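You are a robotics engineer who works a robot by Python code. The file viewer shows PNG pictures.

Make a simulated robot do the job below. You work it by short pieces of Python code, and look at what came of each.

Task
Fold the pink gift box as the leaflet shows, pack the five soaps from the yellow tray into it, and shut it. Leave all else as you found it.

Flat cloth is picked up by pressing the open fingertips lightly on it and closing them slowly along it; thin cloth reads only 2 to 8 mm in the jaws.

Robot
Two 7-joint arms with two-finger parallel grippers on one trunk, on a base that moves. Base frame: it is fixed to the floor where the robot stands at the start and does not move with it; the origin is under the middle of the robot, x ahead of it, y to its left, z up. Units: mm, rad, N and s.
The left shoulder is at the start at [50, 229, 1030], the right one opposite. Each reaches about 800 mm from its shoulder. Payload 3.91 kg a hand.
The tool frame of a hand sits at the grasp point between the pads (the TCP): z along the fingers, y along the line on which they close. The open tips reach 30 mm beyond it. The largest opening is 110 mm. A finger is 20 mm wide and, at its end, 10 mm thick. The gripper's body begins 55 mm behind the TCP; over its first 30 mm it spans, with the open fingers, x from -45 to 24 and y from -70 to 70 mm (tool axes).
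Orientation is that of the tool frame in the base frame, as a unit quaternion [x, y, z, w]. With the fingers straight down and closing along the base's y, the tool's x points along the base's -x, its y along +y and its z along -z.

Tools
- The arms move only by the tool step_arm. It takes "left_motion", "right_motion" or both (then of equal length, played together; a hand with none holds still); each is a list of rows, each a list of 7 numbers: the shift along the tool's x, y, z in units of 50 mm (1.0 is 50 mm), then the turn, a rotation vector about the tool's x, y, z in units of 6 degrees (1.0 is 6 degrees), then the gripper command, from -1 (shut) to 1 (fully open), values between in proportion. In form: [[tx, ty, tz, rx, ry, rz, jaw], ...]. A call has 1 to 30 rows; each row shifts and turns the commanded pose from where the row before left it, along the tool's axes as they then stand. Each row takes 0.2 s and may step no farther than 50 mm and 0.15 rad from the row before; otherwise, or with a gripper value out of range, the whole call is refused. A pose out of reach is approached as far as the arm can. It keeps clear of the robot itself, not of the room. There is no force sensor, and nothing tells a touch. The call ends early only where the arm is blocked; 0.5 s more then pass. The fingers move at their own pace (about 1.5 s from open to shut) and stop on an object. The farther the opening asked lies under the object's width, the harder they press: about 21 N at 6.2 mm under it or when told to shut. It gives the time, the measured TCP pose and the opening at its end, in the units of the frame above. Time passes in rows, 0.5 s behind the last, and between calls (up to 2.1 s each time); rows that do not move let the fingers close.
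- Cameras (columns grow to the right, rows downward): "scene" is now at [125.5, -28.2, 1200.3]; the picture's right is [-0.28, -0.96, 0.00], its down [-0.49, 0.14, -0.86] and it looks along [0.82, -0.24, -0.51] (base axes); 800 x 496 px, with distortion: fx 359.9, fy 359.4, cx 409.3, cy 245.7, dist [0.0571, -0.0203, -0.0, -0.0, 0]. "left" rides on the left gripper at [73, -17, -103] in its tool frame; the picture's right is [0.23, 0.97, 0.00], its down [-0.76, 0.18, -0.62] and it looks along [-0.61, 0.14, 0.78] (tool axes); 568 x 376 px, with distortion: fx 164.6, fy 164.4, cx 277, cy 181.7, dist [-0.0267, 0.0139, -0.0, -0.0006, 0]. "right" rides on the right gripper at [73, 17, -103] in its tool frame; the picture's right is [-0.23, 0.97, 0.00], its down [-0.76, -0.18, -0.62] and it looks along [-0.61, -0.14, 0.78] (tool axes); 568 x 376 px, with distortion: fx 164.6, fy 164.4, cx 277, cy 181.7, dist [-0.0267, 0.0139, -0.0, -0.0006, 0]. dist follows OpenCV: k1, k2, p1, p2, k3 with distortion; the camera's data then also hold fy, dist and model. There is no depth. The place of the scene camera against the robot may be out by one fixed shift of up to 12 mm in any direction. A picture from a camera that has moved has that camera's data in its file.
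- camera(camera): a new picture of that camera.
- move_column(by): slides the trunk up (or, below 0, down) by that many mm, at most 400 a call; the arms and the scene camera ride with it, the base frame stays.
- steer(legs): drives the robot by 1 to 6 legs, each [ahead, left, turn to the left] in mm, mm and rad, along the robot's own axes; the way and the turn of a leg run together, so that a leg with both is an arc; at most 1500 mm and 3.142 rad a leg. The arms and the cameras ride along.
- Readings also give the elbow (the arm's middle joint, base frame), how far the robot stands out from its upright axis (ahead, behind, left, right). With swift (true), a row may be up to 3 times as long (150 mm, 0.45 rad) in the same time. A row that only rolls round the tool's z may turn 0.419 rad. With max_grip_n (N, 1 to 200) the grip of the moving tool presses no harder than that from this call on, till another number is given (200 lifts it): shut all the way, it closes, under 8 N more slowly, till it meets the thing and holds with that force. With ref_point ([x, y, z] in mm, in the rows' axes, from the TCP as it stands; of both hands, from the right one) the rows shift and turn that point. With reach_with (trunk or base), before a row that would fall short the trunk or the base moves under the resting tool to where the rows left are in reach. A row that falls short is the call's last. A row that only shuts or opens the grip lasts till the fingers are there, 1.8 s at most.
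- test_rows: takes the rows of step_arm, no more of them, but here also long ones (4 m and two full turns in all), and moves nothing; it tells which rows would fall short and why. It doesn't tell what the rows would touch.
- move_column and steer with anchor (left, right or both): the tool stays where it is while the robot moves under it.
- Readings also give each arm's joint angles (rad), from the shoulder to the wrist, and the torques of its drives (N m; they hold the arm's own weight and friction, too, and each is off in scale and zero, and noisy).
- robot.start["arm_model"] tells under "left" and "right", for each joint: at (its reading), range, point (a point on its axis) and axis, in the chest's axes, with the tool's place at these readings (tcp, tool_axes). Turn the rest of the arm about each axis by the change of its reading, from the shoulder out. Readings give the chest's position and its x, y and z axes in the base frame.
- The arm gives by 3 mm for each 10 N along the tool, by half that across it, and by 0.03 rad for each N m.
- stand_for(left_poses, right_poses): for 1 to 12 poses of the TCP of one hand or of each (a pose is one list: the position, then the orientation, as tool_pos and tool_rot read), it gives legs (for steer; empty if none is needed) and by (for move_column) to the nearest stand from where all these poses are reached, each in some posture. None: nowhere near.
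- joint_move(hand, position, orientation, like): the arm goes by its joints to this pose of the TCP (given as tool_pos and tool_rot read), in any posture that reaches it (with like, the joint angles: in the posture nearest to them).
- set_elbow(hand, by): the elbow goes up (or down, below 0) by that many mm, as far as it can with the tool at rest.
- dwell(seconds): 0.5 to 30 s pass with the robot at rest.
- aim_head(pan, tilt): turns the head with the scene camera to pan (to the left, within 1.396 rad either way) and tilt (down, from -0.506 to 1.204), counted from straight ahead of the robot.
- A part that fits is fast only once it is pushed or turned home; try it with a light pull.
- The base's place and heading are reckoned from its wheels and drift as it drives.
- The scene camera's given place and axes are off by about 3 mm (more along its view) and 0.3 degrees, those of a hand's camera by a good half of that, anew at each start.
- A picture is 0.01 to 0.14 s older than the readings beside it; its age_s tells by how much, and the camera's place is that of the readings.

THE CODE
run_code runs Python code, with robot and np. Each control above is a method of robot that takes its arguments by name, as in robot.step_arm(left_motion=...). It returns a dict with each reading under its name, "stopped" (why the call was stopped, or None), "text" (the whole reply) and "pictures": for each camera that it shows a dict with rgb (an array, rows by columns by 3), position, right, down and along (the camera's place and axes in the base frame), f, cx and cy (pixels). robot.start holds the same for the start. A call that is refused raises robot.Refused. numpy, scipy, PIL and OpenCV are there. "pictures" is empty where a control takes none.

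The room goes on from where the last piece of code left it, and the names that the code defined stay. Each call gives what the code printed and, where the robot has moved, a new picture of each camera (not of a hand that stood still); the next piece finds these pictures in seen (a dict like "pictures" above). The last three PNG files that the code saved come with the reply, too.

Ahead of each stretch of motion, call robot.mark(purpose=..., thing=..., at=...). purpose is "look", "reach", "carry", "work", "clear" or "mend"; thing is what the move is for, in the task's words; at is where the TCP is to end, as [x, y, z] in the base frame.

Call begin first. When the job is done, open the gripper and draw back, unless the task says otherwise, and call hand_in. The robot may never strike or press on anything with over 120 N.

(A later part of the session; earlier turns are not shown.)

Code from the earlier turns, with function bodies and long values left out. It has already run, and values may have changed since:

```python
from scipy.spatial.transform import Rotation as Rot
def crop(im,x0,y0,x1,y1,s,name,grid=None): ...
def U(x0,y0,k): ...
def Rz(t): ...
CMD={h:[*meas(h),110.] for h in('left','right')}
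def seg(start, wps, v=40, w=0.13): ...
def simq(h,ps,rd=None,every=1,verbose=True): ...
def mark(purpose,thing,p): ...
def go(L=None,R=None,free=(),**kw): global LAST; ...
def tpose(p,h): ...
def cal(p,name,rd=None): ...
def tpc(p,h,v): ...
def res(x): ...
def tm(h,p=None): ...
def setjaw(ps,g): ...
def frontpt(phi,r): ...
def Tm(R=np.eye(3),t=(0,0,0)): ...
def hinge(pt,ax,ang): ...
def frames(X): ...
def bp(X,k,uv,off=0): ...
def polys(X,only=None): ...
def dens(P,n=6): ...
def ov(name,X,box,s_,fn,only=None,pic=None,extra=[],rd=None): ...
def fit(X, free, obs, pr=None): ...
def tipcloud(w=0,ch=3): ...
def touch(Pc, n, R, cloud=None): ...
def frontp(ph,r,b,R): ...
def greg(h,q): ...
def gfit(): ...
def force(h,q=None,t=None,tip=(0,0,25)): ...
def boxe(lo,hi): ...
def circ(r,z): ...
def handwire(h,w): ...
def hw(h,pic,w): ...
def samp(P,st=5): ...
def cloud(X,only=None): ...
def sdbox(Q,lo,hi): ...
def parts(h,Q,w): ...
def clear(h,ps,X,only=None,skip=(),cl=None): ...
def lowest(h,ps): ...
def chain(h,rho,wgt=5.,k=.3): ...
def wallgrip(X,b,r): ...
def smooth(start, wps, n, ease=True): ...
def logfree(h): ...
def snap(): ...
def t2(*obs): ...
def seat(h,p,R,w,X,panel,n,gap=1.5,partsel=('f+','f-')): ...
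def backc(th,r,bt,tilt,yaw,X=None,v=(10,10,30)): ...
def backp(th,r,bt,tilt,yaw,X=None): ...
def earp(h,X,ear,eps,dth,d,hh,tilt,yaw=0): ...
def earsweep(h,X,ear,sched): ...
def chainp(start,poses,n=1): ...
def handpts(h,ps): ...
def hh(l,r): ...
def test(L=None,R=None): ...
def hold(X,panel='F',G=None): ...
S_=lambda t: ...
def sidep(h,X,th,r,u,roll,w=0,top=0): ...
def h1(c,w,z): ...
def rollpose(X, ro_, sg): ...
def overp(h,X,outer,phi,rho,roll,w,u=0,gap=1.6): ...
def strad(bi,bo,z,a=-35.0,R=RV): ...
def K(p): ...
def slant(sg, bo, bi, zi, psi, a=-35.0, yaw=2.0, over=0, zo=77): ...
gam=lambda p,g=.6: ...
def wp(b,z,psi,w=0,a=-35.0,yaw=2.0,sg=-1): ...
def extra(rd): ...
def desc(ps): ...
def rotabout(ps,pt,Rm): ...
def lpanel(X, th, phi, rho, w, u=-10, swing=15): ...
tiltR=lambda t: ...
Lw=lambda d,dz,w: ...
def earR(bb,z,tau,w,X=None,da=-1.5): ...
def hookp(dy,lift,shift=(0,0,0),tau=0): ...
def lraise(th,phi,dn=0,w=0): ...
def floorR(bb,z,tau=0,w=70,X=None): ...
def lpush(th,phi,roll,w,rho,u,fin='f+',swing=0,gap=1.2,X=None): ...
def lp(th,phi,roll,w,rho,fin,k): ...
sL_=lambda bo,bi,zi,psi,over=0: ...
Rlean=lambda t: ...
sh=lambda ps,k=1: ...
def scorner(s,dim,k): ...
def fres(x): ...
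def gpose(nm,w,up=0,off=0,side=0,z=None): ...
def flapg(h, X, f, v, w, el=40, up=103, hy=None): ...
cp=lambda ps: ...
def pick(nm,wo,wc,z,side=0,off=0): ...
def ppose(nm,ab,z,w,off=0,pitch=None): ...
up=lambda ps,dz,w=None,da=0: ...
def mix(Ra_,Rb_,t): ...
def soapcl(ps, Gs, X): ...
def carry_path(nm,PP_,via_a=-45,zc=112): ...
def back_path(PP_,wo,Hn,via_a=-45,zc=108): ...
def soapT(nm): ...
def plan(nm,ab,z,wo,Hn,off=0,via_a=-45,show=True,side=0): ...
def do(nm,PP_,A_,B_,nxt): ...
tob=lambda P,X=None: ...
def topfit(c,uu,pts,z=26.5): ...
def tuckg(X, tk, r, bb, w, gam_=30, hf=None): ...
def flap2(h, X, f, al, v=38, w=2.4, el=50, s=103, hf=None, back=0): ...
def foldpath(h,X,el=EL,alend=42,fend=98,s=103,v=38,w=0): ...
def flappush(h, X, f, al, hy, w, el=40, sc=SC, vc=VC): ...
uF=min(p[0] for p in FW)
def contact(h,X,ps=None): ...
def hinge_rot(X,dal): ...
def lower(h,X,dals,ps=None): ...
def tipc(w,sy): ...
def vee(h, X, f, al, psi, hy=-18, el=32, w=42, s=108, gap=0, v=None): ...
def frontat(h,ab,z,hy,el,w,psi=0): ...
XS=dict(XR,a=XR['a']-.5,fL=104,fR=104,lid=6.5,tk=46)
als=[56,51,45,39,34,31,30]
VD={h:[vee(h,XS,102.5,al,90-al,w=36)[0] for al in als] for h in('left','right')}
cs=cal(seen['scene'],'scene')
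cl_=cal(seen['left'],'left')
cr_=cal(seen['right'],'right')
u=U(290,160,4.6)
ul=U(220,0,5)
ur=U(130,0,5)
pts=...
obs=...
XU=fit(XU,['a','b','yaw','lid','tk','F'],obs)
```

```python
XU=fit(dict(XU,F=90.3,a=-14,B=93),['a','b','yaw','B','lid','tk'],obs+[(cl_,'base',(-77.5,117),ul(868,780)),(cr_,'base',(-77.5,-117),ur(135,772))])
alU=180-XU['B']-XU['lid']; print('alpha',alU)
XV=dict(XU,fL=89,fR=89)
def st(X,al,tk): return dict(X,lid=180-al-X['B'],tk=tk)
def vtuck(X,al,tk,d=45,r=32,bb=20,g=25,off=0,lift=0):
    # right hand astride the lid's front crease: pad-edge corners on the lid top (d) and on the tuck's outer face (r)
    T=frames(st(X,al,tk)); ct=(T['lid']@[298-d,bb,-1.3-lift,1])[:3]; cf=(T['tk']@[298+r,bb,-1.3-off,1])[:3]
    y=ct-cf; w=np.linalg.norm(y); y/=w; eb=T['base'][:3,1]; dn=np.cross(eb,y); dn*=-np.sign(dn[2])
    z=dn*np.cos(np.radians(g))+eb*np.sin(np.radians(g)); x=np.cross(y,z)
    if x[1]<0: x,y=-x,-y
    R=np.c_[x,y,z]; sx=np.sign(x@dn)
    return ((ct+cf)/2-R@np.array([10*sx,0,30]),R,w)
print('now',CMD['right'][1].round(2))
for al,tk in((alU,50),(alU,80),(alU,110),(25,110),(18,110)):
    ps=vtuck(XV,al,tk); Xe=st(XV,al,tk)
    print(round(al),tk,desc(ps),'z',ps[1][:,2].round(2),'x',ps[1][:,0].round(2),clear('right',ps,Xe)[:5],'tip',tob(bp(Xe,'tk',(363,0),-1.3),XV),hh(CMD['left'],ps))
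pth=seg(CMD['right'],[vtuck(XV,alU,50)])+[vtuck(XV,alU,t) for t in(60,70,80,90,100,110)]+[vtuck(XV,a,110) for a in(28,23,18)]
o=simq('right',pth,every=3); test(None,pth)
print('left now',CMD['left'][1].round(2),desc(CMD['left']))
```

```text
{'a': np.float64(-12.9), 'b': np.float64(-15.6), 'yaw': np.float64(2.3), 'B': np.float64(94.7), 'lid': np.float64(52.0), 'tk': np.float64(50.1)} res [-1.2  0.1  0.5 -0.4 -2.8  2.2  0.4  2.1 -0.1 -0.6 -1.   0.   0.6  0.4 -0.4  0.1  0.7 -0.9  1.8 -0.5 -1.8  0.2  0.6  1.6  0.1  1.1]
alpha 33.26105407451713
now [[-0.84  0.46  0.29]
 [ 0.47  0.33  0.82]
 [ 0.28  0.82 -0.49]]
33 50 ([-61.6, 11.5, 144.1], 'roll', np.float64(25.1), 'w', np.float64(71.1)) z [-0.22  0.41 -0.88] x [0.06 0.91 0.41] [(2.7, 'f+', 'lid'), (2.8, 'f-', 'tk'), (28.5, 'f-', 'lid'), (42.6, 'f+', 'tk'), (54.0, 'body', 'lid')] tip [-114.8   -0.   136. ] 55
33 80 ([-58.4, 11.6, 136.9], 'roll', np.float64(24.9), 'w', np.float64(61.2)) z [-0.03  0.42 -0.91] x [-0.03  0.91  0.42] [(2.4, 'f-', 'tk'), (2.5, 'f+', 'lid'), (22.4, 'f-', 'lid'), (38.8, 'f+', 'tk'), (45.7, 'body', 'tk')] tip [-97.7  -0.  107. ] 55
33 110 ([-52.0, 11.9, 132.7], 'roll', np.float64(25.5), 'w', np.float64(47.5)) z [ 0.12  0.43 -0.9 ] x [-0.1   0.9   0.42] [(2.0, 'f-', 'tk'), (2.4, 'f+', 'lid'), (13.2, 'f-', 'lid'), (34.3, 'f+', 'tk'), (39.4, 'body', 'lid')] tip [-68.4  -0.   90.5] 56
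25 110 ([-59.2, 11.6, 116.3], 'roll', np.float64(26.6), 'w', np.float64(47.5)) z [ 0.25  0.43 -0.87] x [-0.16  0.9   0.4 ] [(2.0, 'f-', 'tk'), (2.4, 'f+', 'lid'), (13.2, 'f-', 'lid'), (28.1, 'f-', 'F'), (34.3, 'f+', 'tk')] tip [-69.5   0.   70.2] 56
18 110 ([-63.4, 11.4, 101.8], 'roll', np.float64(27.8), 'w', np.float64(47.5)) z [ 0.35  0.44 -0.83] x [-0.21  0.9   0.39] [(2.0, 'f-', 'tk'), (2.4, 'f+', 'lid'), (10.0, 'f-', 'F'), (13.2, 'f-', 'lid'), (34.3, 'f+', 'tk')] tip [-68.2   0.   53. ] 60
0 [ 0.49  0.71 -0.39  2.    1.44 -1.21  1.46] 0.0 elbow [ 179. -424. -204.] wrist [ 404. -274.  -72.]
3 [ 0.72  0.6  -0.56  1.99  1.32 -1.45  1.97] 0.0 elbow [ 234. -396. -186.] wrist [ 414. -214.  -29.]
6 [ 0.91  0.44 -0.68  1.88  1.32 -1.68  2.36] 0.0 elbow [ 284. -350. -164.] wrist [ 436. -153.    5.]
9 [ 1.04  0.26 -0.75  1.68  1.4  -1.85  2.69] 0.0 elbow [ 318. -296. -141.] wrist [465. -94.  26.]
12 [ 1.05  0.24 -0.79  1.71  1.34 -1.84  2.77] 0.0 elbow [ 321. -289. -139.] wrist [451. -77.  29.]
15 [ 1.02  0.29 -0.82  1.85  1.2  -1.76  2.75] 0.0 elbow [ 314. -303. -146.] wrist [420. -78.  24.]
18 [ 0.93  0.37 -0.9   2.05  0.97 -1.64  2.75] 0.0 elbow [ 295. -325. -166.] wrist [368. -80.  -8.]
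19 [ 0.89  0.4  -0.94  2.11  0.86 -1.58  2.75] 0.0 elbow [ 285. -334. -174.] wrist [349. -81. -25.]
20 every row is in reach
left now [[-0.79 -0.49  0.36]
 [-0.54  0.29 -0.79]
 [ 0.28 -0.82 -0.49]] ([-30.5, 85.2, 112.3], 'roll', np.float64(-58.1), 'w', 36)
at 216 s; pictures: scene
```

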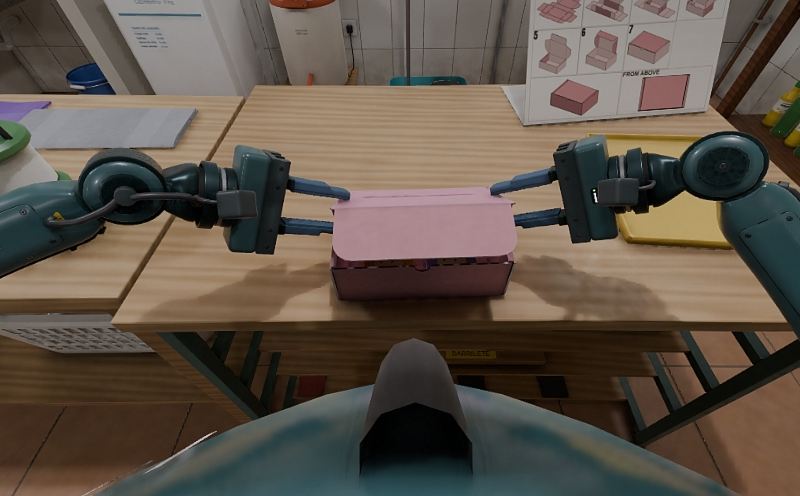

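```python
G=35;BB=12
vt=lambda al,tk,X=None,**k: vtuck(X or XV,al,tk,bb=BB,g=G,**k)
TV=frames(XV); eb=TV['base'][:3,1]; ea=TV['base'][:3,0]; nl=-TV['lid'][:3,2]; ez=np.array([0,0,1.])
# right: off the flap, up over the lid, astride the crease
p,R,w=CMD['right']; V0=vt(alU,50,off=2.5,lift=0)
def midtip(ps): return ps[0]+30*ps[1][:,2]
def attip(t,R,w): return (np.array(t)-30*R[:,2],R,w)
t0=midtip(CMD['right']); t1=midtip(V0)
wps=[attip(t0-eb*20+nl*8,mix(R,V0[1],.06),40),attip(t0-eb*22+nl*36,mix(R,V0[1],.3),50),attip(t0+eb*25+nl*52-ea*38,mix(R,V0[1],.62),64),attip(t1-eb*25+ez*24,mix(R,V0[1],.92),V0[2]),V0]
pR=smooth(CMD['right'],wps,12)
# left: ease the front finger off the flap, back finger stays on the lid
p,R,w=CMD['left']; cbk=p+R@np.array([10,-w/2,30]); es=TV['lid'][:3,0]
best=None
for sgn in(1,-1):
    q=rotabout(CMD['left'],cbk,Rot.from_rotvec(es*np.radians(18*sgn)).as_matrix()); cf=q[0]+q[1]@np.array([10,w/2,30])
    if best is None or cf@eb>best[0]: best=(cf@eb,q)
L1=(best[1][0]-eb*3,best[1][1],w); pL=smooth(CMD['left'],[L1],3)
print('L1',clear('left',L1,XV)[:4],tob(L1[0]+L1[1]@np.array([10,w/2,30]),XV),tob(cbk,XV))
for ps in pR: print(desc(ps),clear('right',ps,XV)[:3],hh(L1,ps))
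# left backstop
z=np.array([-.08,-.81,-.58]); z/=np.linalg.norm(z); y=np.array([-.12,.58,-.8]); y-=z*(y@z); y/=np.linalg.norm(y); RS=Rz(XV['yaw'])@np.c_[np.cross(y,z),y,z]
def stop(abox,bbox=35,zbox=52,w=36):
    C=np.array([[x,sy*(w/2+yy),30.] for x in(-10,10) for yy in(0,9) for sy in(1,-1)])@RS.T; c=C[np.argmin(C@ea)]
    return ((TV['base']@[abox,bbox,zbox,1])[:3]-c,RS,w)
LS=stop(79.3); t0=midtip(L1); t1=midtip(LS); XB=dict(XV,B=89.5,lid=180-alU-89.5)
wps=[attip(t0+eb*14+nl*22,mix(L1[1],RS,.1),36),attip(t0+eb*2+nl*42+ea*35-ez*14,mix(L1[1],RS,.4),36),attip(t1+ea*4+eb*18+ez*45,mix(L1[1],RS,.85),36),attip(t1+ea*8+ez*10,RS,36),LS]
pL2=smooth(L1,wps,11)
for ps in pL2: print(desc(ps),clear('left',ps,XB)[:3],hh(ps,V0),lowest('left',ps))
test(pL+[L1]*8+pL2,pR)
o=simq('left',pL+pL2,every=3)
```

```text
L1 [(1.1, 'f-', 'lid'), (1.9, 'f+', 'fL'), (11.2, 'f-', 'fL'), (18.5, 'f+', 'oL')] [-27.5 108.9 102.2] [-13.1  90.8 127.6]
([-14.0, -137.7, 122.0], 'roll', np.float64(55.6), 'w', 41.2) [(14.5, 'f-', 'fR'), (15.6, 'f+', 'fR'), (15.6, 'f+', 'lid')] 194
([-5.4, -138.3, 132.6], 'roll', np.float64(52.0), 'w', 45.2) [(15.8, 'f-', 'fR'), (19.1, 'f-', 'lid'), (31.7, 'f+', 'fR')] 196
([-0.8, -138.8, 141.7], 'roll', np.float64(48.5), 'w', 49.6) [(16.2, 'f-', 'fR'), (16.2, 'f-', 'lid'), (44.0, 'f+', 'fR')] 199
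([-6.5, -132.3, 147.2], 'roll', np.float64(45.2), 'w', 54.3) [(9.1, 'f-', 'fR'), (9.1, 'f-', 'lid'), (31.7, 'f-', 'tk')] 193
([-19.0, -114.6, 151.3], 'roll', np.float64(42.4), 'w', 59.1) [(-4.9, 'f-', 'fR'), (-3.5, 'f-', 'lid'), (6.7, 'f-', 'tk')] 175
([-31.3, -94.3, 155.4], 'roll', np.float64(40.0), 'w', 63.7) [(-4.9, 'f-', 'tk'), (-1.5, 'f-', 'lid'), (5.9, 'f-', 'fR')] 155
([-42.0, -74.9, 161.0], 'roll', np.float64(38.3), 'w', 66.5) [(0.6, 'f-', 'tk'), (10.3, 'f-', 'lid'), (31.3, 'f-', 'fR')] 136
([-51.8, -54.5, 166.5], 'roll', np.float64(37.1), 'w', 68.9) [(11.1, 'f-', 'tk'), (22.4, 'f-', 'lid'), (29.6, 'f+', 'lid')] 118
([-58.0, -35.7, 169.9], 'roll', np.float64(36.3), 'w', 71.0) [(19.5, 'f-', 'tk'), (26.9, 'f+', 'lid'), (31.2, 'f-', 'lid')] 101
([-60.3, -20.0, 170.3], 'roll', np.float64(35.8), 'w', 72.4) [(23.2, 'f-', 'tk'), (24.2, 'f+', 'lid'), (34.9, 'f-', 'lid')] 86
([-61.0, -7.0, 158.6], 'roll', np.float64(35.6), 'w', 72.4) [(12.4, 'f+', 'lid'), (14.0, 'f-', 'tk'), (32.3, 'f-', 'lid')] 70
([-61.1, 2.6, 146.7], 'roll', np.float64(35.5), 'w', 72.4) [(2.2, 'f+', 'lid'), (4.4, 'f-', 'tk'), (29.4, 'f-', 'lid')] 59
([-19.9, 100.0, 132.5], 'roll', np.float64(-45.8), 'w', 36.0) [(14.4, 'f+', 'fL'), (15.0, 'f-', 'lid'), (16.3, 'f-', 'fL')] 73 {'body': 146, 'cam': 231, 'wrist': 231, 'tip': np.float64(112.9)}
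([-2.3, 98.9, 135.4], 'roll', np.float64(-47.2), 'w', 36.0) [(13.5, 'f+', 'fL'), (13.5, 'f+', 'lid'), (26.8, 'f-', 'lid')] 75 {'body': 147, 'cam': 232, 'wrist': 230, 'tip': np.float64(115.4)}
([23.7, 92.8, 136.6], 'roll', np.float64(-48.9), 'w', 36.0) [(13.5, 'f+', 'fL'), (13.6, 'f+', 'lid'), (38.7, 'f+', 'oL')] 81 {'body': 146, 'cam': 232, 'wrist': 228, 'tip': np.float64(116.1)}
([43.9, 81.4, 136.0], 'roll', np.float64(-50.3), 'w', 36.0) [(16.0, 'f+', 'fL'), (16.0, 'f+', 'lid'), (37.0, 'f+', 'iL')] 85 {'body': 143, 'cam': 229, 'wrist': 224, 'tip': np.float64(115.2)}
([62.4, 60.3, 132.1], 'roll', np.float64(-51.5), 'w', 36.0) [(22.6, 'f+', 'lid'), (29.8, 'f+', 'fL'), (34.4, 'f+', 'B')] 85 {'body': 137, 'cam': 223, 'wrist': 217, 'tip': np.float64(110.9)}
([76.0, 38.7, 125.8], 'roll', np.float64(-52.6), 'w', 36.0) [(24.5, 'f+', 'lid'), (30.0, 'f+', 'B'), (38.3, 'f+', 'fL')] 89 {'body': 129, 'cam': 215, 'wrist': 207, 'tip': np.float64(104.2)}
([82.5, 24.0, 118.3], 'roll', np.float64(-53.4), 'w', 36.0) [(21.7, 'f+', 'lid'), (23.4, 'f+', 'B'), (44.0, 'f+', 'fL')] 91 {'body': 120, 'cam': 205, 'wrist': 197, 'tip': np.float64(96.5)}
([85.6, 13.6, 103.1], 'roll', np.float64(-54.0), 'w', 36.0) [(10.7, 'f+', 'B'), (10.7, 'f+', 'lid'), (33.3, 'body', 'fL')] 90 {'body': 104, 'cam': 189, 'wrist': 181, 'tip': np.float64(81.1)}
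([86.8, 8.2, 88.4], 'roll', np.float64(-54.4), 'w', 36.0) [(9.2, 'f+', 'B'), (9.8, 'f+', 'lid'), (19.4, 'body', 'oL')] 91 {'body': 89, 'cam': 173, 'wrist': 164, 'tip': np.float64(66.3)}
([84.4, 7.5, 79.8], 'roll', np.float64(-54.5), 'w', 36.0) [(7.1, 'f+', 'B'), (8.8, 'f+', 'lid'), (10.5, 'body', 'oL')] 88 {'body': 80, 'cam': 164, 'wrist': 155, 'tip': np.float64(57.6)}
([78.7, 7.3, 74.5], 'roll', np.float64(-54.5), 'w', 36.0) [(1.7, 'f+', 'B'), (3.9, 'f+', 'lid'), (4.9, 'body', 'oL')] 83 {'body': 75, 'cam': 159, 'wrist': 150, 'tip': np.float64(52.3)}
22 every row is in reach
0 [ 0.95  1.02 -1.06  2.05 -1.55  0.76 -1.67] 0.0 elbow [200. 484. -95.] wrist [394. 256. -69.]
3 [ 1.09  0.97 -1.05  1.94 -1.44  1.01 -1.81] 0.0 elbow [224. 474. -80.] wrist [426. 258. -26.]
6 [ 1.14  0.74 -1.03  1.54 -1.28  1.15 -2.19] 0.0 elbow [274. 424. -91.] wrist [514. 253. -33.]
9 [ 1.18  0.47 -1.04  1.18 -1.23  1.23 -2.46] 0.0 elbow [317. 353. -99.] wrist [575. 204. -59.]
12 [ 1.13  0.39 -1.05  1.06 -1.22  1.23 -2.6 ] 0.0 elbow [ 320.  330. -115.] wrist [ 586.  189. -101.]
13 [ 1.12  0.4  -1.05  1.09 -1.22  1.22 -2.59] 0.0 elbow [ 317.  334. -119.] wrist [ 580.  189. -106.]
at 216 s; pictures: scene
```

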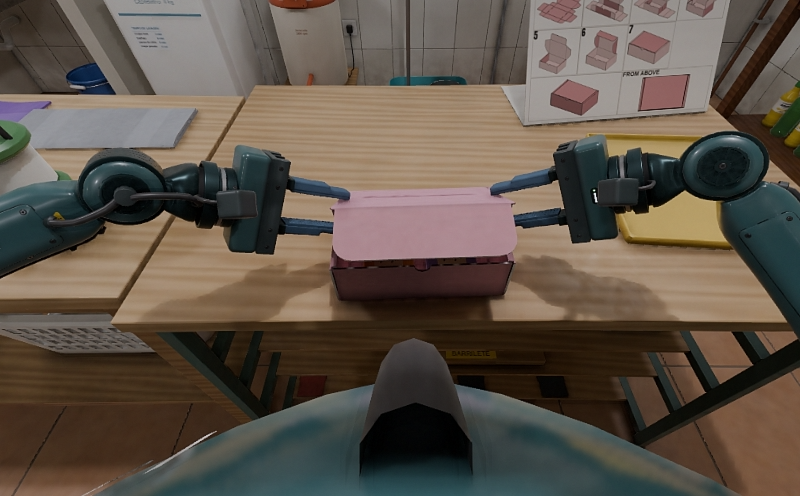

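```python
p,R,w=CMD['right']; t0=midtip(CMD['right']); t1=midtip(V0)
wps=[attip(t0-eb*19+nl*6+ez*5,mix(R,V0[1],.06),40),attip(t0-eb*21+ez*42,mix(R,V0[1],.33),48),attip(t0+eb*8+ez*70-ea*12,mix(R,V0[1],.62),60),attip(t1-eb*42+ez*36+ea*6,mix(R,V0[1],.9),V0[2]),attip(t1-eb*10+ez*14,V0[1],V0[2]),V0]
pR=smooth(CMD['right'],wps,12)
for ps in pR: print(desc(ps),clear('right',ps,XV)[:2],hh(L1,ps))
z=np.array([-.17,-.79,-.59]); z/=np.linalg.norm(z); y=np.array([-.06,.6,-.8]); y-=z*(y@z); y/=np.linalg.norm(y); RS=Rz(XV['yaw'])@np.c_[np.cross(y,z),y,z]
LS=stop(79,bbox=38,zbox=50); t0=midtip(L1); t1=midtip(LS)
wps=[attip(t0+eb*13+nl*20,mix(L1[1],RS,.1),36),attip(t0+eb*2+nl*38+ea*35-ez*14,mix(L1[1],RS,.4),36),attip(t1+ea*4+eb*18+ez*42,mix(L1[1],RS,.85),36),attip(t1+ea*8+ez*10,RS,36),LS]
pL2=smooth(L1,wps,11)
for ps in pL2: print(desc(ps),clear('left',ps,XB)[:4],hh(ps,V0))
print(RS.round(2))
test(pL+[L1]*8+pL2,pR)
o=simq('left',pL+pL2,every=6)
```

```text
([-17.6, -136.7, 125.7], 'roll', np.float64(55.7), 'w', 40.7) [(13.3, 'f-', 'fR'), (16.3, 'f+', 'fR')] 194
([-18.6, -137.5, 137.4], 'roll', np.float64(52.3), 'w', 43.5) [(14.0, 'f-', 'fR'), (19.4, 'f-', 'lid')] 195
([-19.8, -138.2, 148.5], 'roll', np.float64(48.9), 'w', 46.4) [(14.6, 'f-', 'fR'), (15.2, 'f-', 'lid')] 197
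([-21.8, -137.7, 159.9], 'roll', np.float64(45.8), 'w', 50.0) [(14.1, 'f-', 'fR'), (14.2, 'f-', 'lid')] 199
([-26.2, -128.8, 173.0], 'roll', np.float64(42.9), 'w', 54.4) [(11.2, 'f-', 'lid'), (13.2, 'f-', 'fR')] 193
([-31.9, -115.0, 181.5], 'roll', np.float64(40.6), 'w', 58.6) [(11.9, 'f-', 'lid'), (14.5, 'f-', 'fR')] 182
([-37.7, -98.4, 182.4], 'roll', np.float64(38.7), 'w', 62.8) [(17.0, 'f-', 'tk'), (17.1, 'f-', 'lid')] 166
([-44.0, -75.8, 182.6], 'roll', np.float64(37.4), 'w', 66.8) [(23.2, 'f-', 'tk'), (24.1, 'f-', 'lid')] 144
([-49.9, -53.0, 182.7], 'roll', np.float64(36.5), 'w', 70.3) [(28.6, 'f-', 'tk'), (31.6, 'f-', 'lid')] 122
([-54.9, -33.4, 181.5], 'roll', np.float64(35.9), 'w', 72.4) [(32.2, 'f-', 'tk'), (36.6, 'f+', 'lid')] 103
([-59.2, -15.9, 169.0], 'roll', np.float64(35.6), 'w', 72.4) [(22.0, 'f+', 'lid'), (23.6, 'f-', 'tk')] 82
([-60.9, -4.3, 157.1], 'roll', np.float64(35.5), 'w', 72.4) [(10.3, 'f+', 'lid'), (14.0, 'f-', 'tk')] 67
([-61.1, 2.6, 146.7], 'roll', np.float64(35.5), 'w', 72.4) [(2.2, 'f+', 'lid'), (4.4, 'f-', 'tk')] 59
([-19.9, 99.4, 131.7], 'roll', np.float64(-45.9), 'w', 36.0) [(13.9, 'f+', 'fL'), (14.3, 'f-', 'lid'), (15.9, 'f-', 'fL'), (20.4, 'f+', 'lid')] 72
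([-2.8, 97.8, 132.8], 'roll', np.float64(-47.3), 'w', 36.0) [(12.7, 'f+', 'fL'), (13.4, 'f+', 'lid'), (24.1, 'f-', 'lid'), (25.7, 'f-', 'fL')] 73
([21.3, 92.6, 133.2], 'roll', np.float64(-48.8), 'w', 36.0) [(11.6, 'f+', 'fL'), (11.7, 'f+', 'lid'), (35.5, 'f+', 'oL'), (35.5, 'f+', 'sL')] 78
([40.8, 82.5, 132.6], 'roll', np.float64(-50.1), 'w', 36.0) [(12.5, 'f+', 'fL'), (12.5, 'f+', 'lid'), (33.7, 'f+', 'sL'), (33.8, 'f+', 'iL')] 82
([59.1, 62.7, 128.3], 'roll', np.float64(-51.1), 'w', 36.0) [(18.4, 'f+', 'lid'), (24.3, 'f+', 'fL'), (30.7, 'f+', 'B'), (35.4, 'f+', 'iL')] 83
([72.9, 41.6, 121.6], 'roll', np.float64(-52.0), 'w', 36.0) [(20.3, 'f+', 'lid'), (25.8, 'f+', 'B'), (33.4, 'f+', 'fL'), (41.0, 'f+', 'iL')] 86
([80.1, 26.4, 114.0], 'roll', np.float64(-52.7), 'w', 36.0) [(17.9, 'f+', 'lid'), (19.2, 'f+', 'B'), (40.2, 'f+', 'fL'), (45.1, 'f+', 'iL')] 89
([83.5, 15.5, 100.0], 'roll', np.float64(-53.1), 'w', 36.0) [(8.6, 'f+', 'B'), (8.6, 'f+', 'lid'), (35.5, 'body', 'oL'), (36.2, 'body', 'sL')] 92
([84.7, 9.5, 85.9], 'roll', np.float64(-53.4), 'w', 36.0) [(9.0, 'f+', 'B'), (9.6, 'f+', 'lid'), (21.2, 'body', 'oL'), (22.8, 'body', 'sL')] 93
([82.3, 8.8, 77.5], 'roll', np.float64(-53.5), 'w', 36.0) [(6.7, 'f+', 'B'), (9.6, 'f+', 'lid'), (13.3, 'body', 'oL'), (15.4, 'body', 'B')] 91
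([76.6, 8.7, 72.2], 'roll', np.float64(-53.5), 'w', 36.0) [(1.2, 'f+', 'B'), (5.6, 'f+', 'lid'), (7.5, 'body', 'oL'), (8.8, 'body', 'sL')] 85
[[-0.99 -0.08 -0.14]
 [ 0.06  0.6  -0.8 ]
 [ 0.15 -0.79 -0.59]]
22 every row is in reach
0 [ 0.95  1.02 -1.06  2.05 -1.55  0.76 -1.67] 0.0 elbow [200. 484. -95.] wrist [394. 256. -69.]
6 [ 1.14  0.72 -1.03  1.51 -1.25  1.19 -2.25] 0.0 elbow [276. 421. -92.] wrist [520. 254. -35.]
12 [ 1.17  0.32 -1.06  0.92 -1.19  1.35 -2.73] 0.0 elbow [ 330.  311. -107.] wrist [ 604.  187. -101.]
13 [ 1.16  0.34 -1.06  0.96 -1.19  1.34 -2.72] 0.0 elbow [ 327.  316. -111.] wrist [ 598.  187. -107.]
at 216 s; pictures: scene
```

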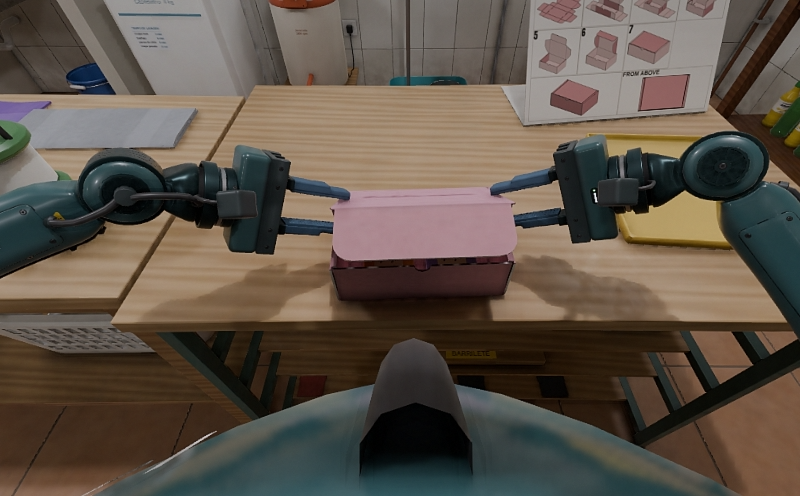

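```python
z=np.array([-.16,-.73,-.66]); z/=np.linalg.norm(z); y=np.array([-.06,.67,-.74]); y-=z*(y@z); y/=np.linalg.norm(y); RS=Rz(XV['yaw'])@np.c_[np.cross(y,z),y,z]
LS=stop(79,bbox=42,zbox=50); t0=midtip(L1); t1=midtip(LS)
wps=[attip(t0+eb*13+nl*20,mix(L1[1],RS,.1),36),attip(t0+eb*2+nl*38+ea*35-ez*14,mix(L1[1],RS,.4),36),attip(t1+ea*5+eb*18+ez*44,mix(L1[1],RS,.85),36),attip(t1+ea*9+ez*10,RS,36),LS]
pL2=smooth(L1,wps,11)
mc=min(clear('left',ps,XB)[0][0] for ps in pL2[:-1]); print(mc,clear('left',LS,XB)[:4],min(hh(ps,V0) for ps in pL2))
if mc>5 and test(pL+[L1]*8+pL2,pR):
    mark('reach','pink gift box: tuck flap of the lid',V0[0])
    rd=go(L=pL,R=pR); print(force('left'),force('right'))
```

```text
7.5 [(1.5, 'f+', 'B'), (5.1, 'f+', 'lid'), (11.0, 'f-', 'lid'), (11.1, 'f-', 'B')] 72
22 every row is in reach
t 218.7 stopped None
left tcp [-36.1 107.9 137.1] err [-0.9  0.9  0.7] rot [-0.  -0.1  0.2] w 36.0 q [ 1.06  0.96 -1.09  2.   -1.55  0.96 -1.71] tau [8.76, 1.6, 5.25, 3.64, 0.24, -0.24, -0.12]
right tcp [-54.6 -13.7 171.5] err [-0.3  0.6  1. ] rot [0.1 0.1 0.2] w 72.4 q [ 1.07  0.37 -0.83  1.65  1.61 -1.67  2.75] tau [12.98, 0.78, 5.47, 2.55, 0.38, 0.25, -0.12]
[-0.  -0.6 -2.7] [-0.1 -0.3  0.5]
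at 219 s; pictures: scene, right, left
```

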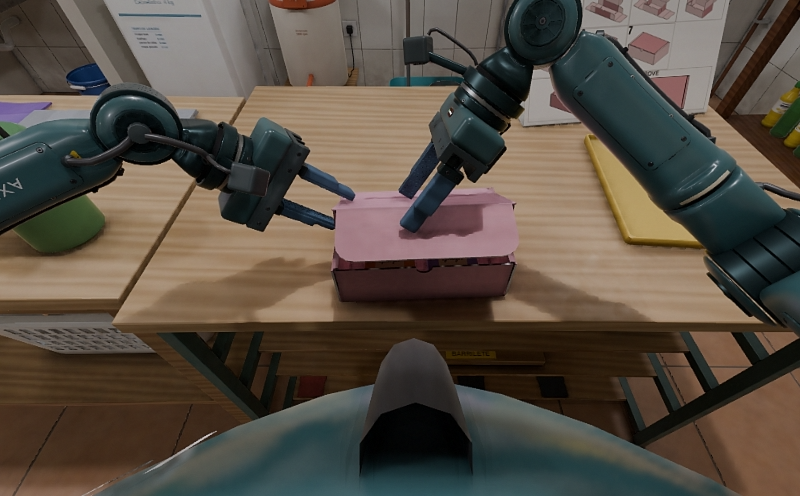

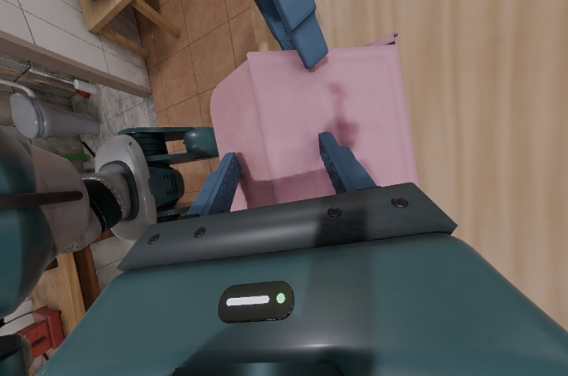

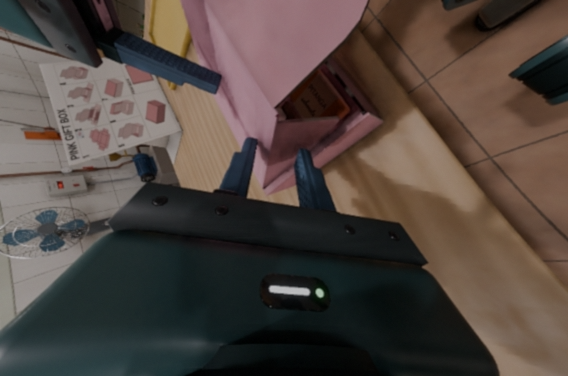

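```python
ov('scene',XV,(290,160,550,310),4.6,'a.png')
ov('left',XV,(170,0,400,215),5,'b.png')
ov('right',XV,(190,20,440,215),4.6,'c.png')
```

```text
at 219 s; pictures: a.png, b.png, c.png
```

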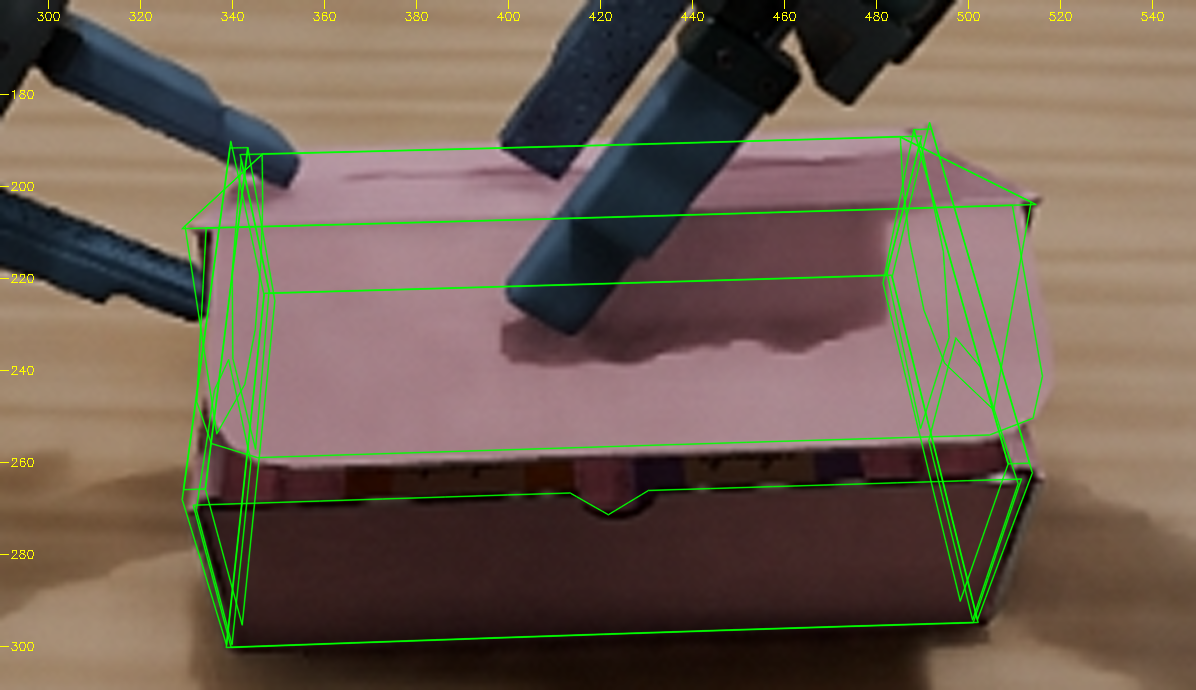

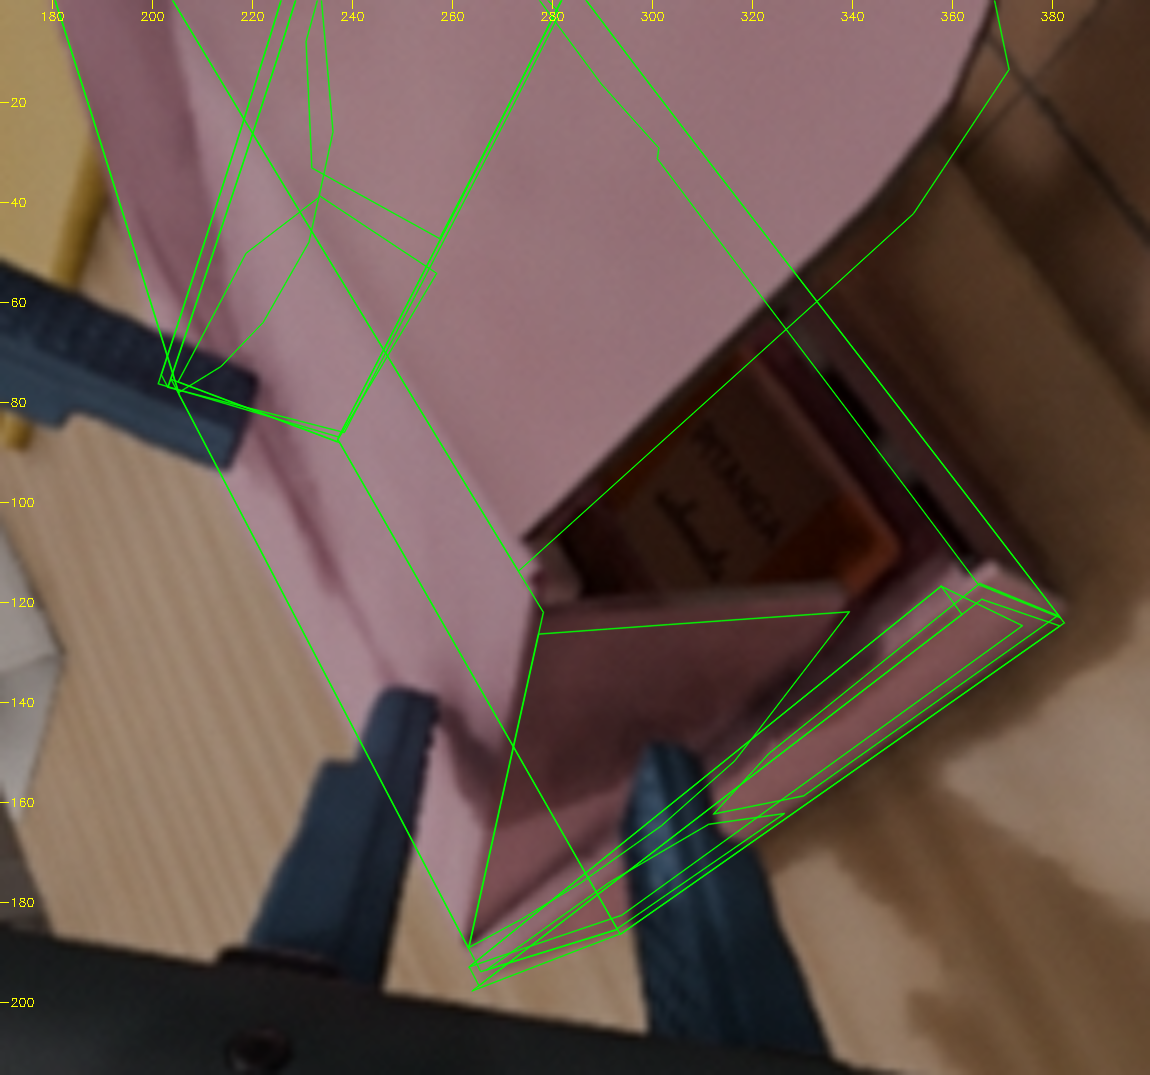

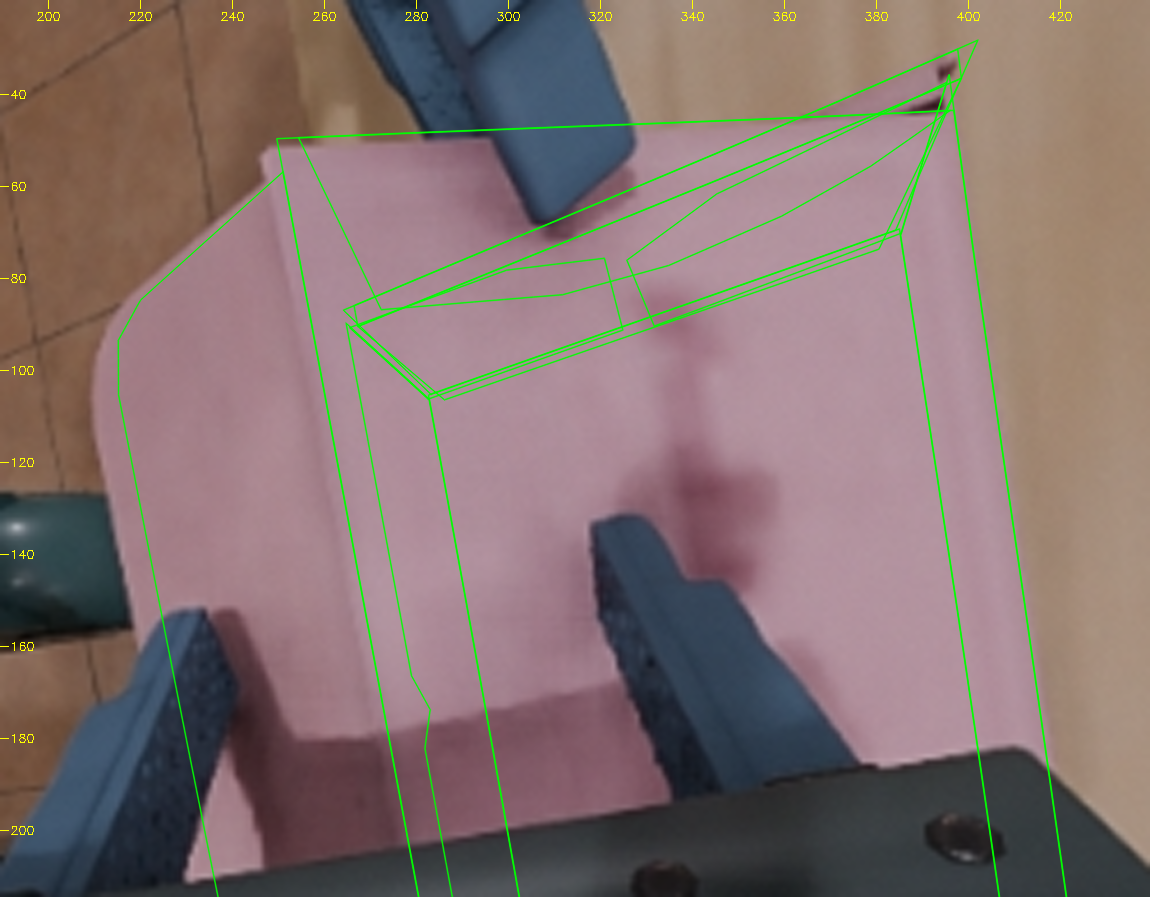

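```python
XV=dict(XV,a=XV['a']-1,b=XV['b']-2.3); TV=frames(XV); XB=dict(XV,B=91,lid=180-alU-91)
LS=stop(77,bbox=42,zbox=50); t0=midtip(L1); t1=midtip(LS)
wps=[attip(t0+eb*13+nl*20,mix(L1[1],RS,.1),36),attip(t0+eb*2+nl*38+ea*35-ez*14,mix(L1[1],RS,.4),36),attip(t1+ea*7+eb*18+ez*44,mix(L1[1],RS,.85),36),attip(t1+ea*11+ez*10,RS,36),LS]
pL2=smooth(L1,wps,11)
mc=min(clear('left',ps,XB)[0][0] for ps in pL2[:-1]); print(mc,clear('left',LS,XB)[:4])
if mc>5 and test(pL2,None):
    mark('reach','pink gift box: steady it from behind',LS[0])
    rd=go(L=pL2); print(force('left'),force('right'))
```

```text
7.9 [(0.9, 'f+', 'B'), (5.0, 'f+', 'lid'), (10.9, 'f-', 'lid'), (11.1, 'f-', 'B')]
11 every row is in reach
t 221.5 stopped None
left tcp [75.4 30.1 90.7] err [-2.1 -0.6  0.2] rot [ 0.1 -0.1  0.1] w 35.7 q [ 1.17  0.35 -1.09  1.02 -1.27  1.34 -2.62] tau [15.09, -0.52, 5.08, 4.57, 0.83, -0.19, -0.15]
right tcp [-54.2 -13.9 171.9] err [0.  0.4 1.4] rot [0.1 0.1 0.2] w 72.4 q [ 1.07  0.37 -0.83  1.65  1.61 -1.67  2.75] tau [13.01, 0.08, 5.29, 2.29, 0.45, 0.09, -0.1]
[0.  0.  0.1] [-0.7 -0.4  0.1]
at 222 s; pictures: scene, left
```

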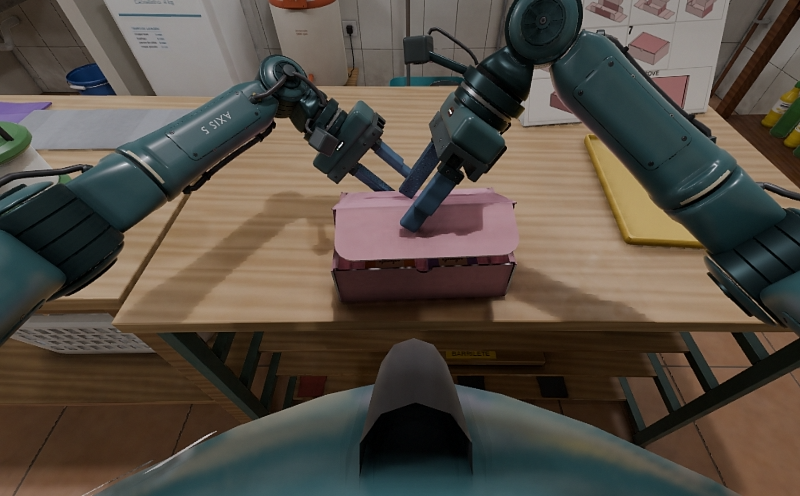

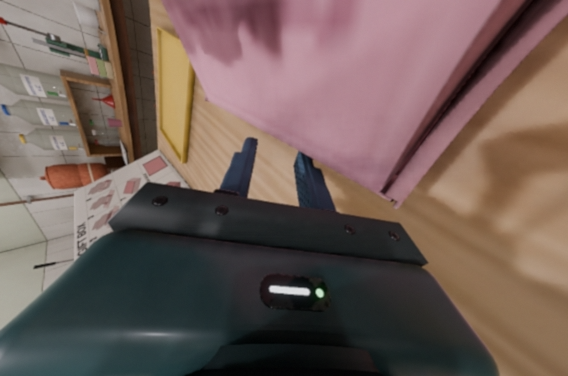

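```python
tks=np.linspace(50,125,151); ws=np.array([vt(alU,t)[2] for t in tks])
w0=CMD['right'][2]; wt=w0-3.65*np.arange(1,8); tkk=np.interp(-wt,-ws,tks); print(wt.round(1),tkk.round(1))
pT=[vt(alU,t) for t in tkk]
print([desc(p)[0] for p in pT],clear('right',pT[-1],st(XV,alU,tkk[-1]))[:4],hh(LS,pT[-1]))
if test(None,pT):
    mark('work','pink gift box: fold the tuck flap under',pT[-1][0])
    rd=go(R=pT); print(force('left'),force('right'))
```

```text
[68.7 65.1 61.4 57.8 54.1 50.5 46.8] [ 58.6  69.8  79.6  88.3  96.5 104.1 111.4]
[[-61.5, 0.4, 143.3], [-60.4, 0.4, 140.6], [-59.1, 0.5, 138.5], [-57.5, 0.5, 136.9], [-55.9, 0.6, 135.7], [-54.2, 0.7, 134.7], [-52.5, 0.7, 134.1]] [(1.9, 'f-', 'tk'), (2.4, 'f+', 'lid'), (12.7, 'f-', 'lid'), (25.9, 'body', 'lid')] 86
7 every row is in reach
t 223.3 stopped None
left tcp [76.2 30.2 91. ] err [-1.3 -0.5  0.5] rot [ 0.  -0.5  0.1] w 35.7 q [ 1.18  0.35 -1.09  1.01 -1.27  1.34 -2.63] tau [14.05, -0.37, 4.64, 5.67, 1.04, 0.23, -0.08]
right tcp [-56.9 -15.9 160. ] err [-1.2  0.7  1.6] rot [0.2 0.5 0.4] w 48.1 q [ 1.    0.47 -0.86  1.93  1.32 -1.49  2.68] tau [11.5, 2.2, 5.62, 0.01, -1.08, 0.55, -0.23]
[-2.4 -0.1 -0.1] [ 5.8  0.8 -2.9]
at 223 s; pictures: scene, right
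```

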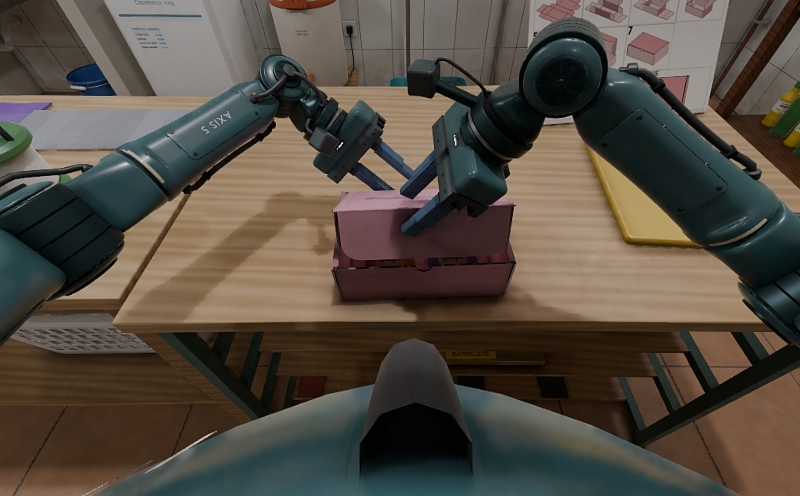

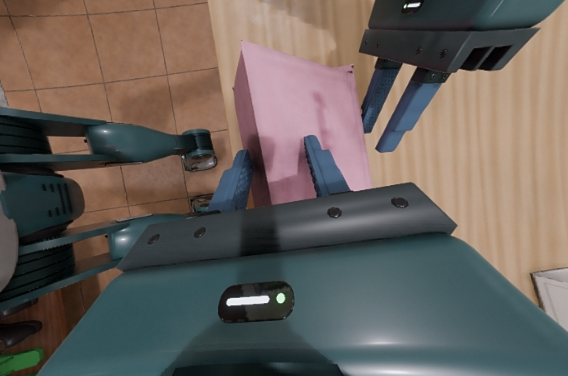

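```python
XW=st(XV,alU,100)
ov('scene',XW,(290,160,550,310),4.6,'a.png')
crop(gam(seen['scene'],.55),310,180,530,310,5.5,'b.png',grid=10)
ov('right',XW,(200,20,400,215),5.5,'c.png')
```

```text
at 223 s; pictures: a.png, b.png, c.png
```

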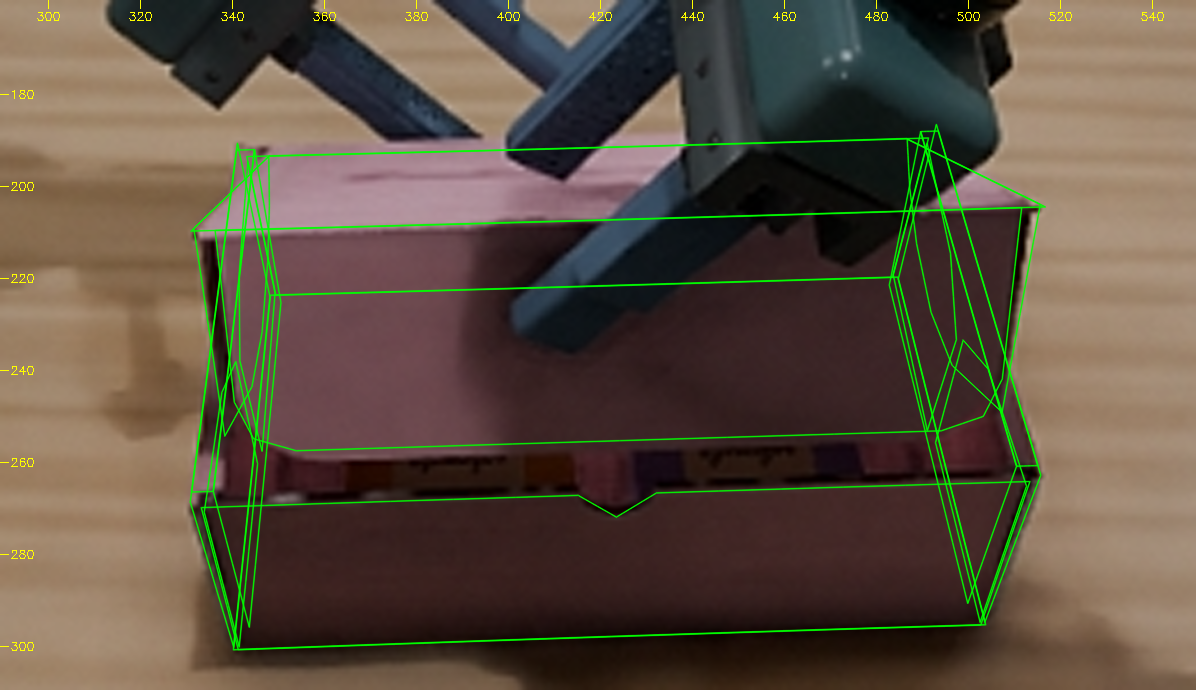

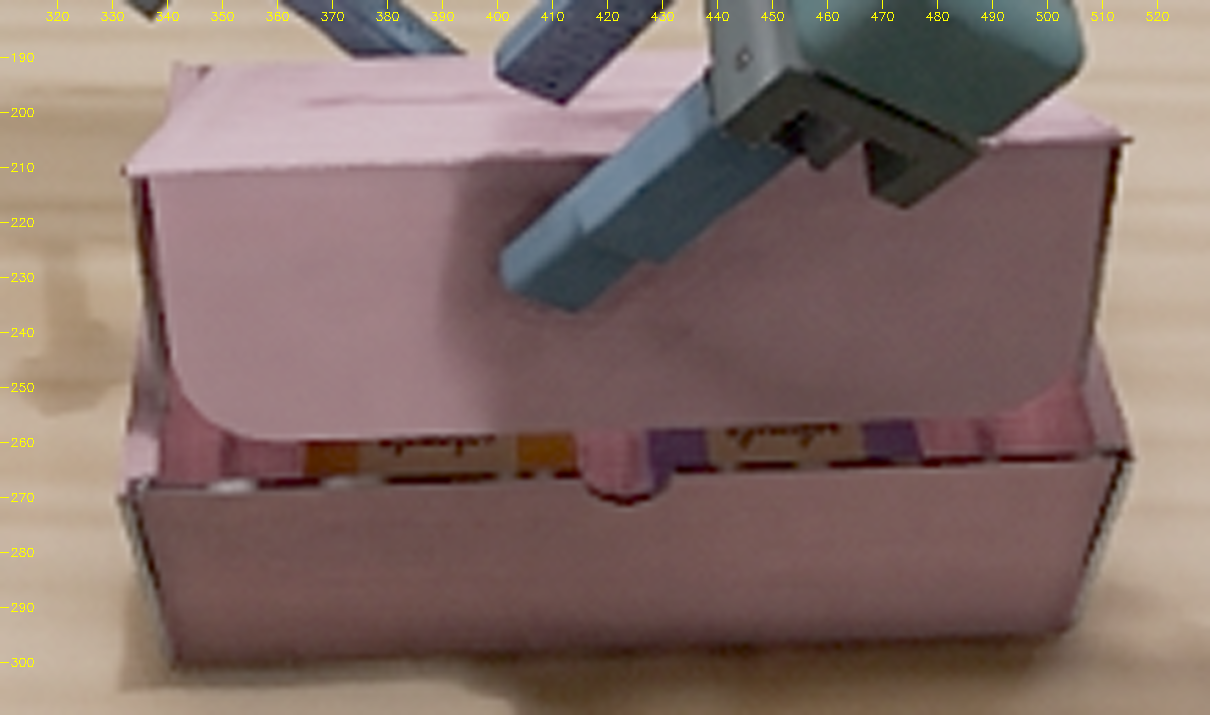

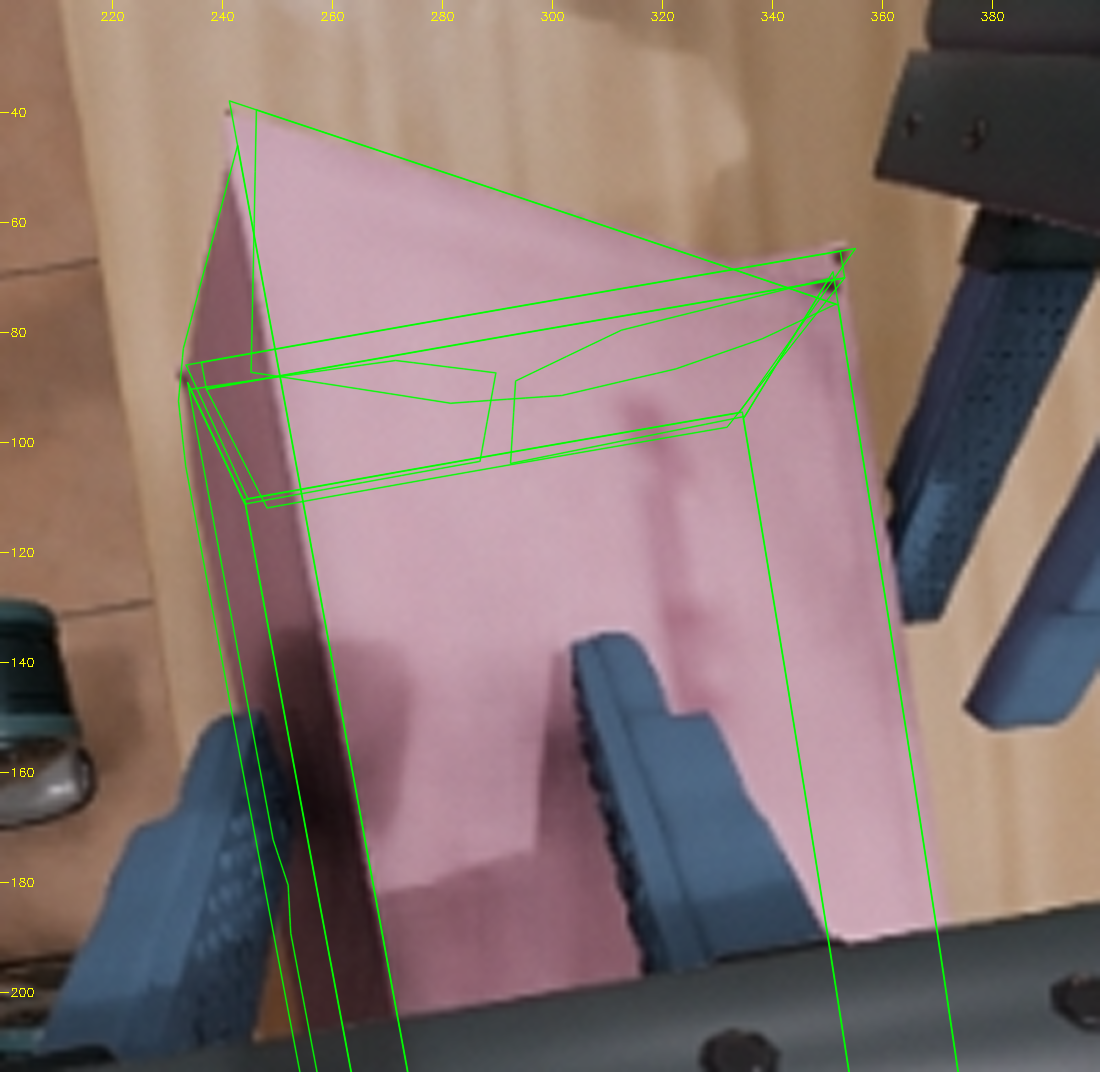

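```python
TK=122.5
pT=[vt(alU-.5,TK),vt(alU-2.5,TK),vt(28.5,TK)]
print([desc(p) for p in pT],clear('right',pT[-1],st(XV,28.5,111))[:5])
if test(None,pT):
    mark('work','pink gift box: steer the tuck flap behind the front wall',pT[-1][0])
    rd=go(R=pT); print(force('left'),force('right'))
    S=snap(); XW=st(XV,28.5,111)
    ov('scene',XW,(310,180,530,310),5.5,'a.png',pic=S['scene'])
    crop(gam(S['scene'],.55),310,180,530,310,5.5,'b.png',grid=10)
    crop(gam(S['right'],.6),200,20,330,215,6,'c.png',grid=10)
```

```text
[([-50.2, 0.8, 132.6], 'roll', np.float64(35.9), 'w', np.float64(40.9)), ([-52.2, 0.7, 128.8], 'roll', np.float64(36.2), 'w', np.float64(40.9)), ([-54.2, 0.7, 124.5], 'roll', np.float64(36.6), 'w', np.float64(40.9))] [(-2.3, 'f-', 'tk'), (2.3, 'f+', 'lid'), (8.2, 'f-', 'lid'), (24.3, 'body', 'lid'), (24.3, 'body', 'tk')]
3 every row is in reach
t 224.2 stopped None
left tcp [77.6 30.1 91. ] err [ 0.1 -0.6  0.5] rot [ 0.1 -0.2  0.2] w 35.6 q [ 1.18  0.35 -1.09  1.01 -1.27  1.34 -2.63] tau [13.76, -1.04, 4.63, 5.65, 1.22, 0.49, -0.05]
right tcp [-63.2 -15.8 151.3] err [-2.6  1.   3.2] rot [-0.   0.2  0.5] w 41.9 q [ 0.95  0.51 -0.88  2.03  1.19 -1.42  2.66] tau [10.83, 2.13, 5.37, 0.72, -1.06, 0.51, -0.22]
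[-3.8 -0.2  0.1] [ 5.4  1.2 -2.9]
at 224 s; pictures: scene, right, a.png, b.png, c.png
```

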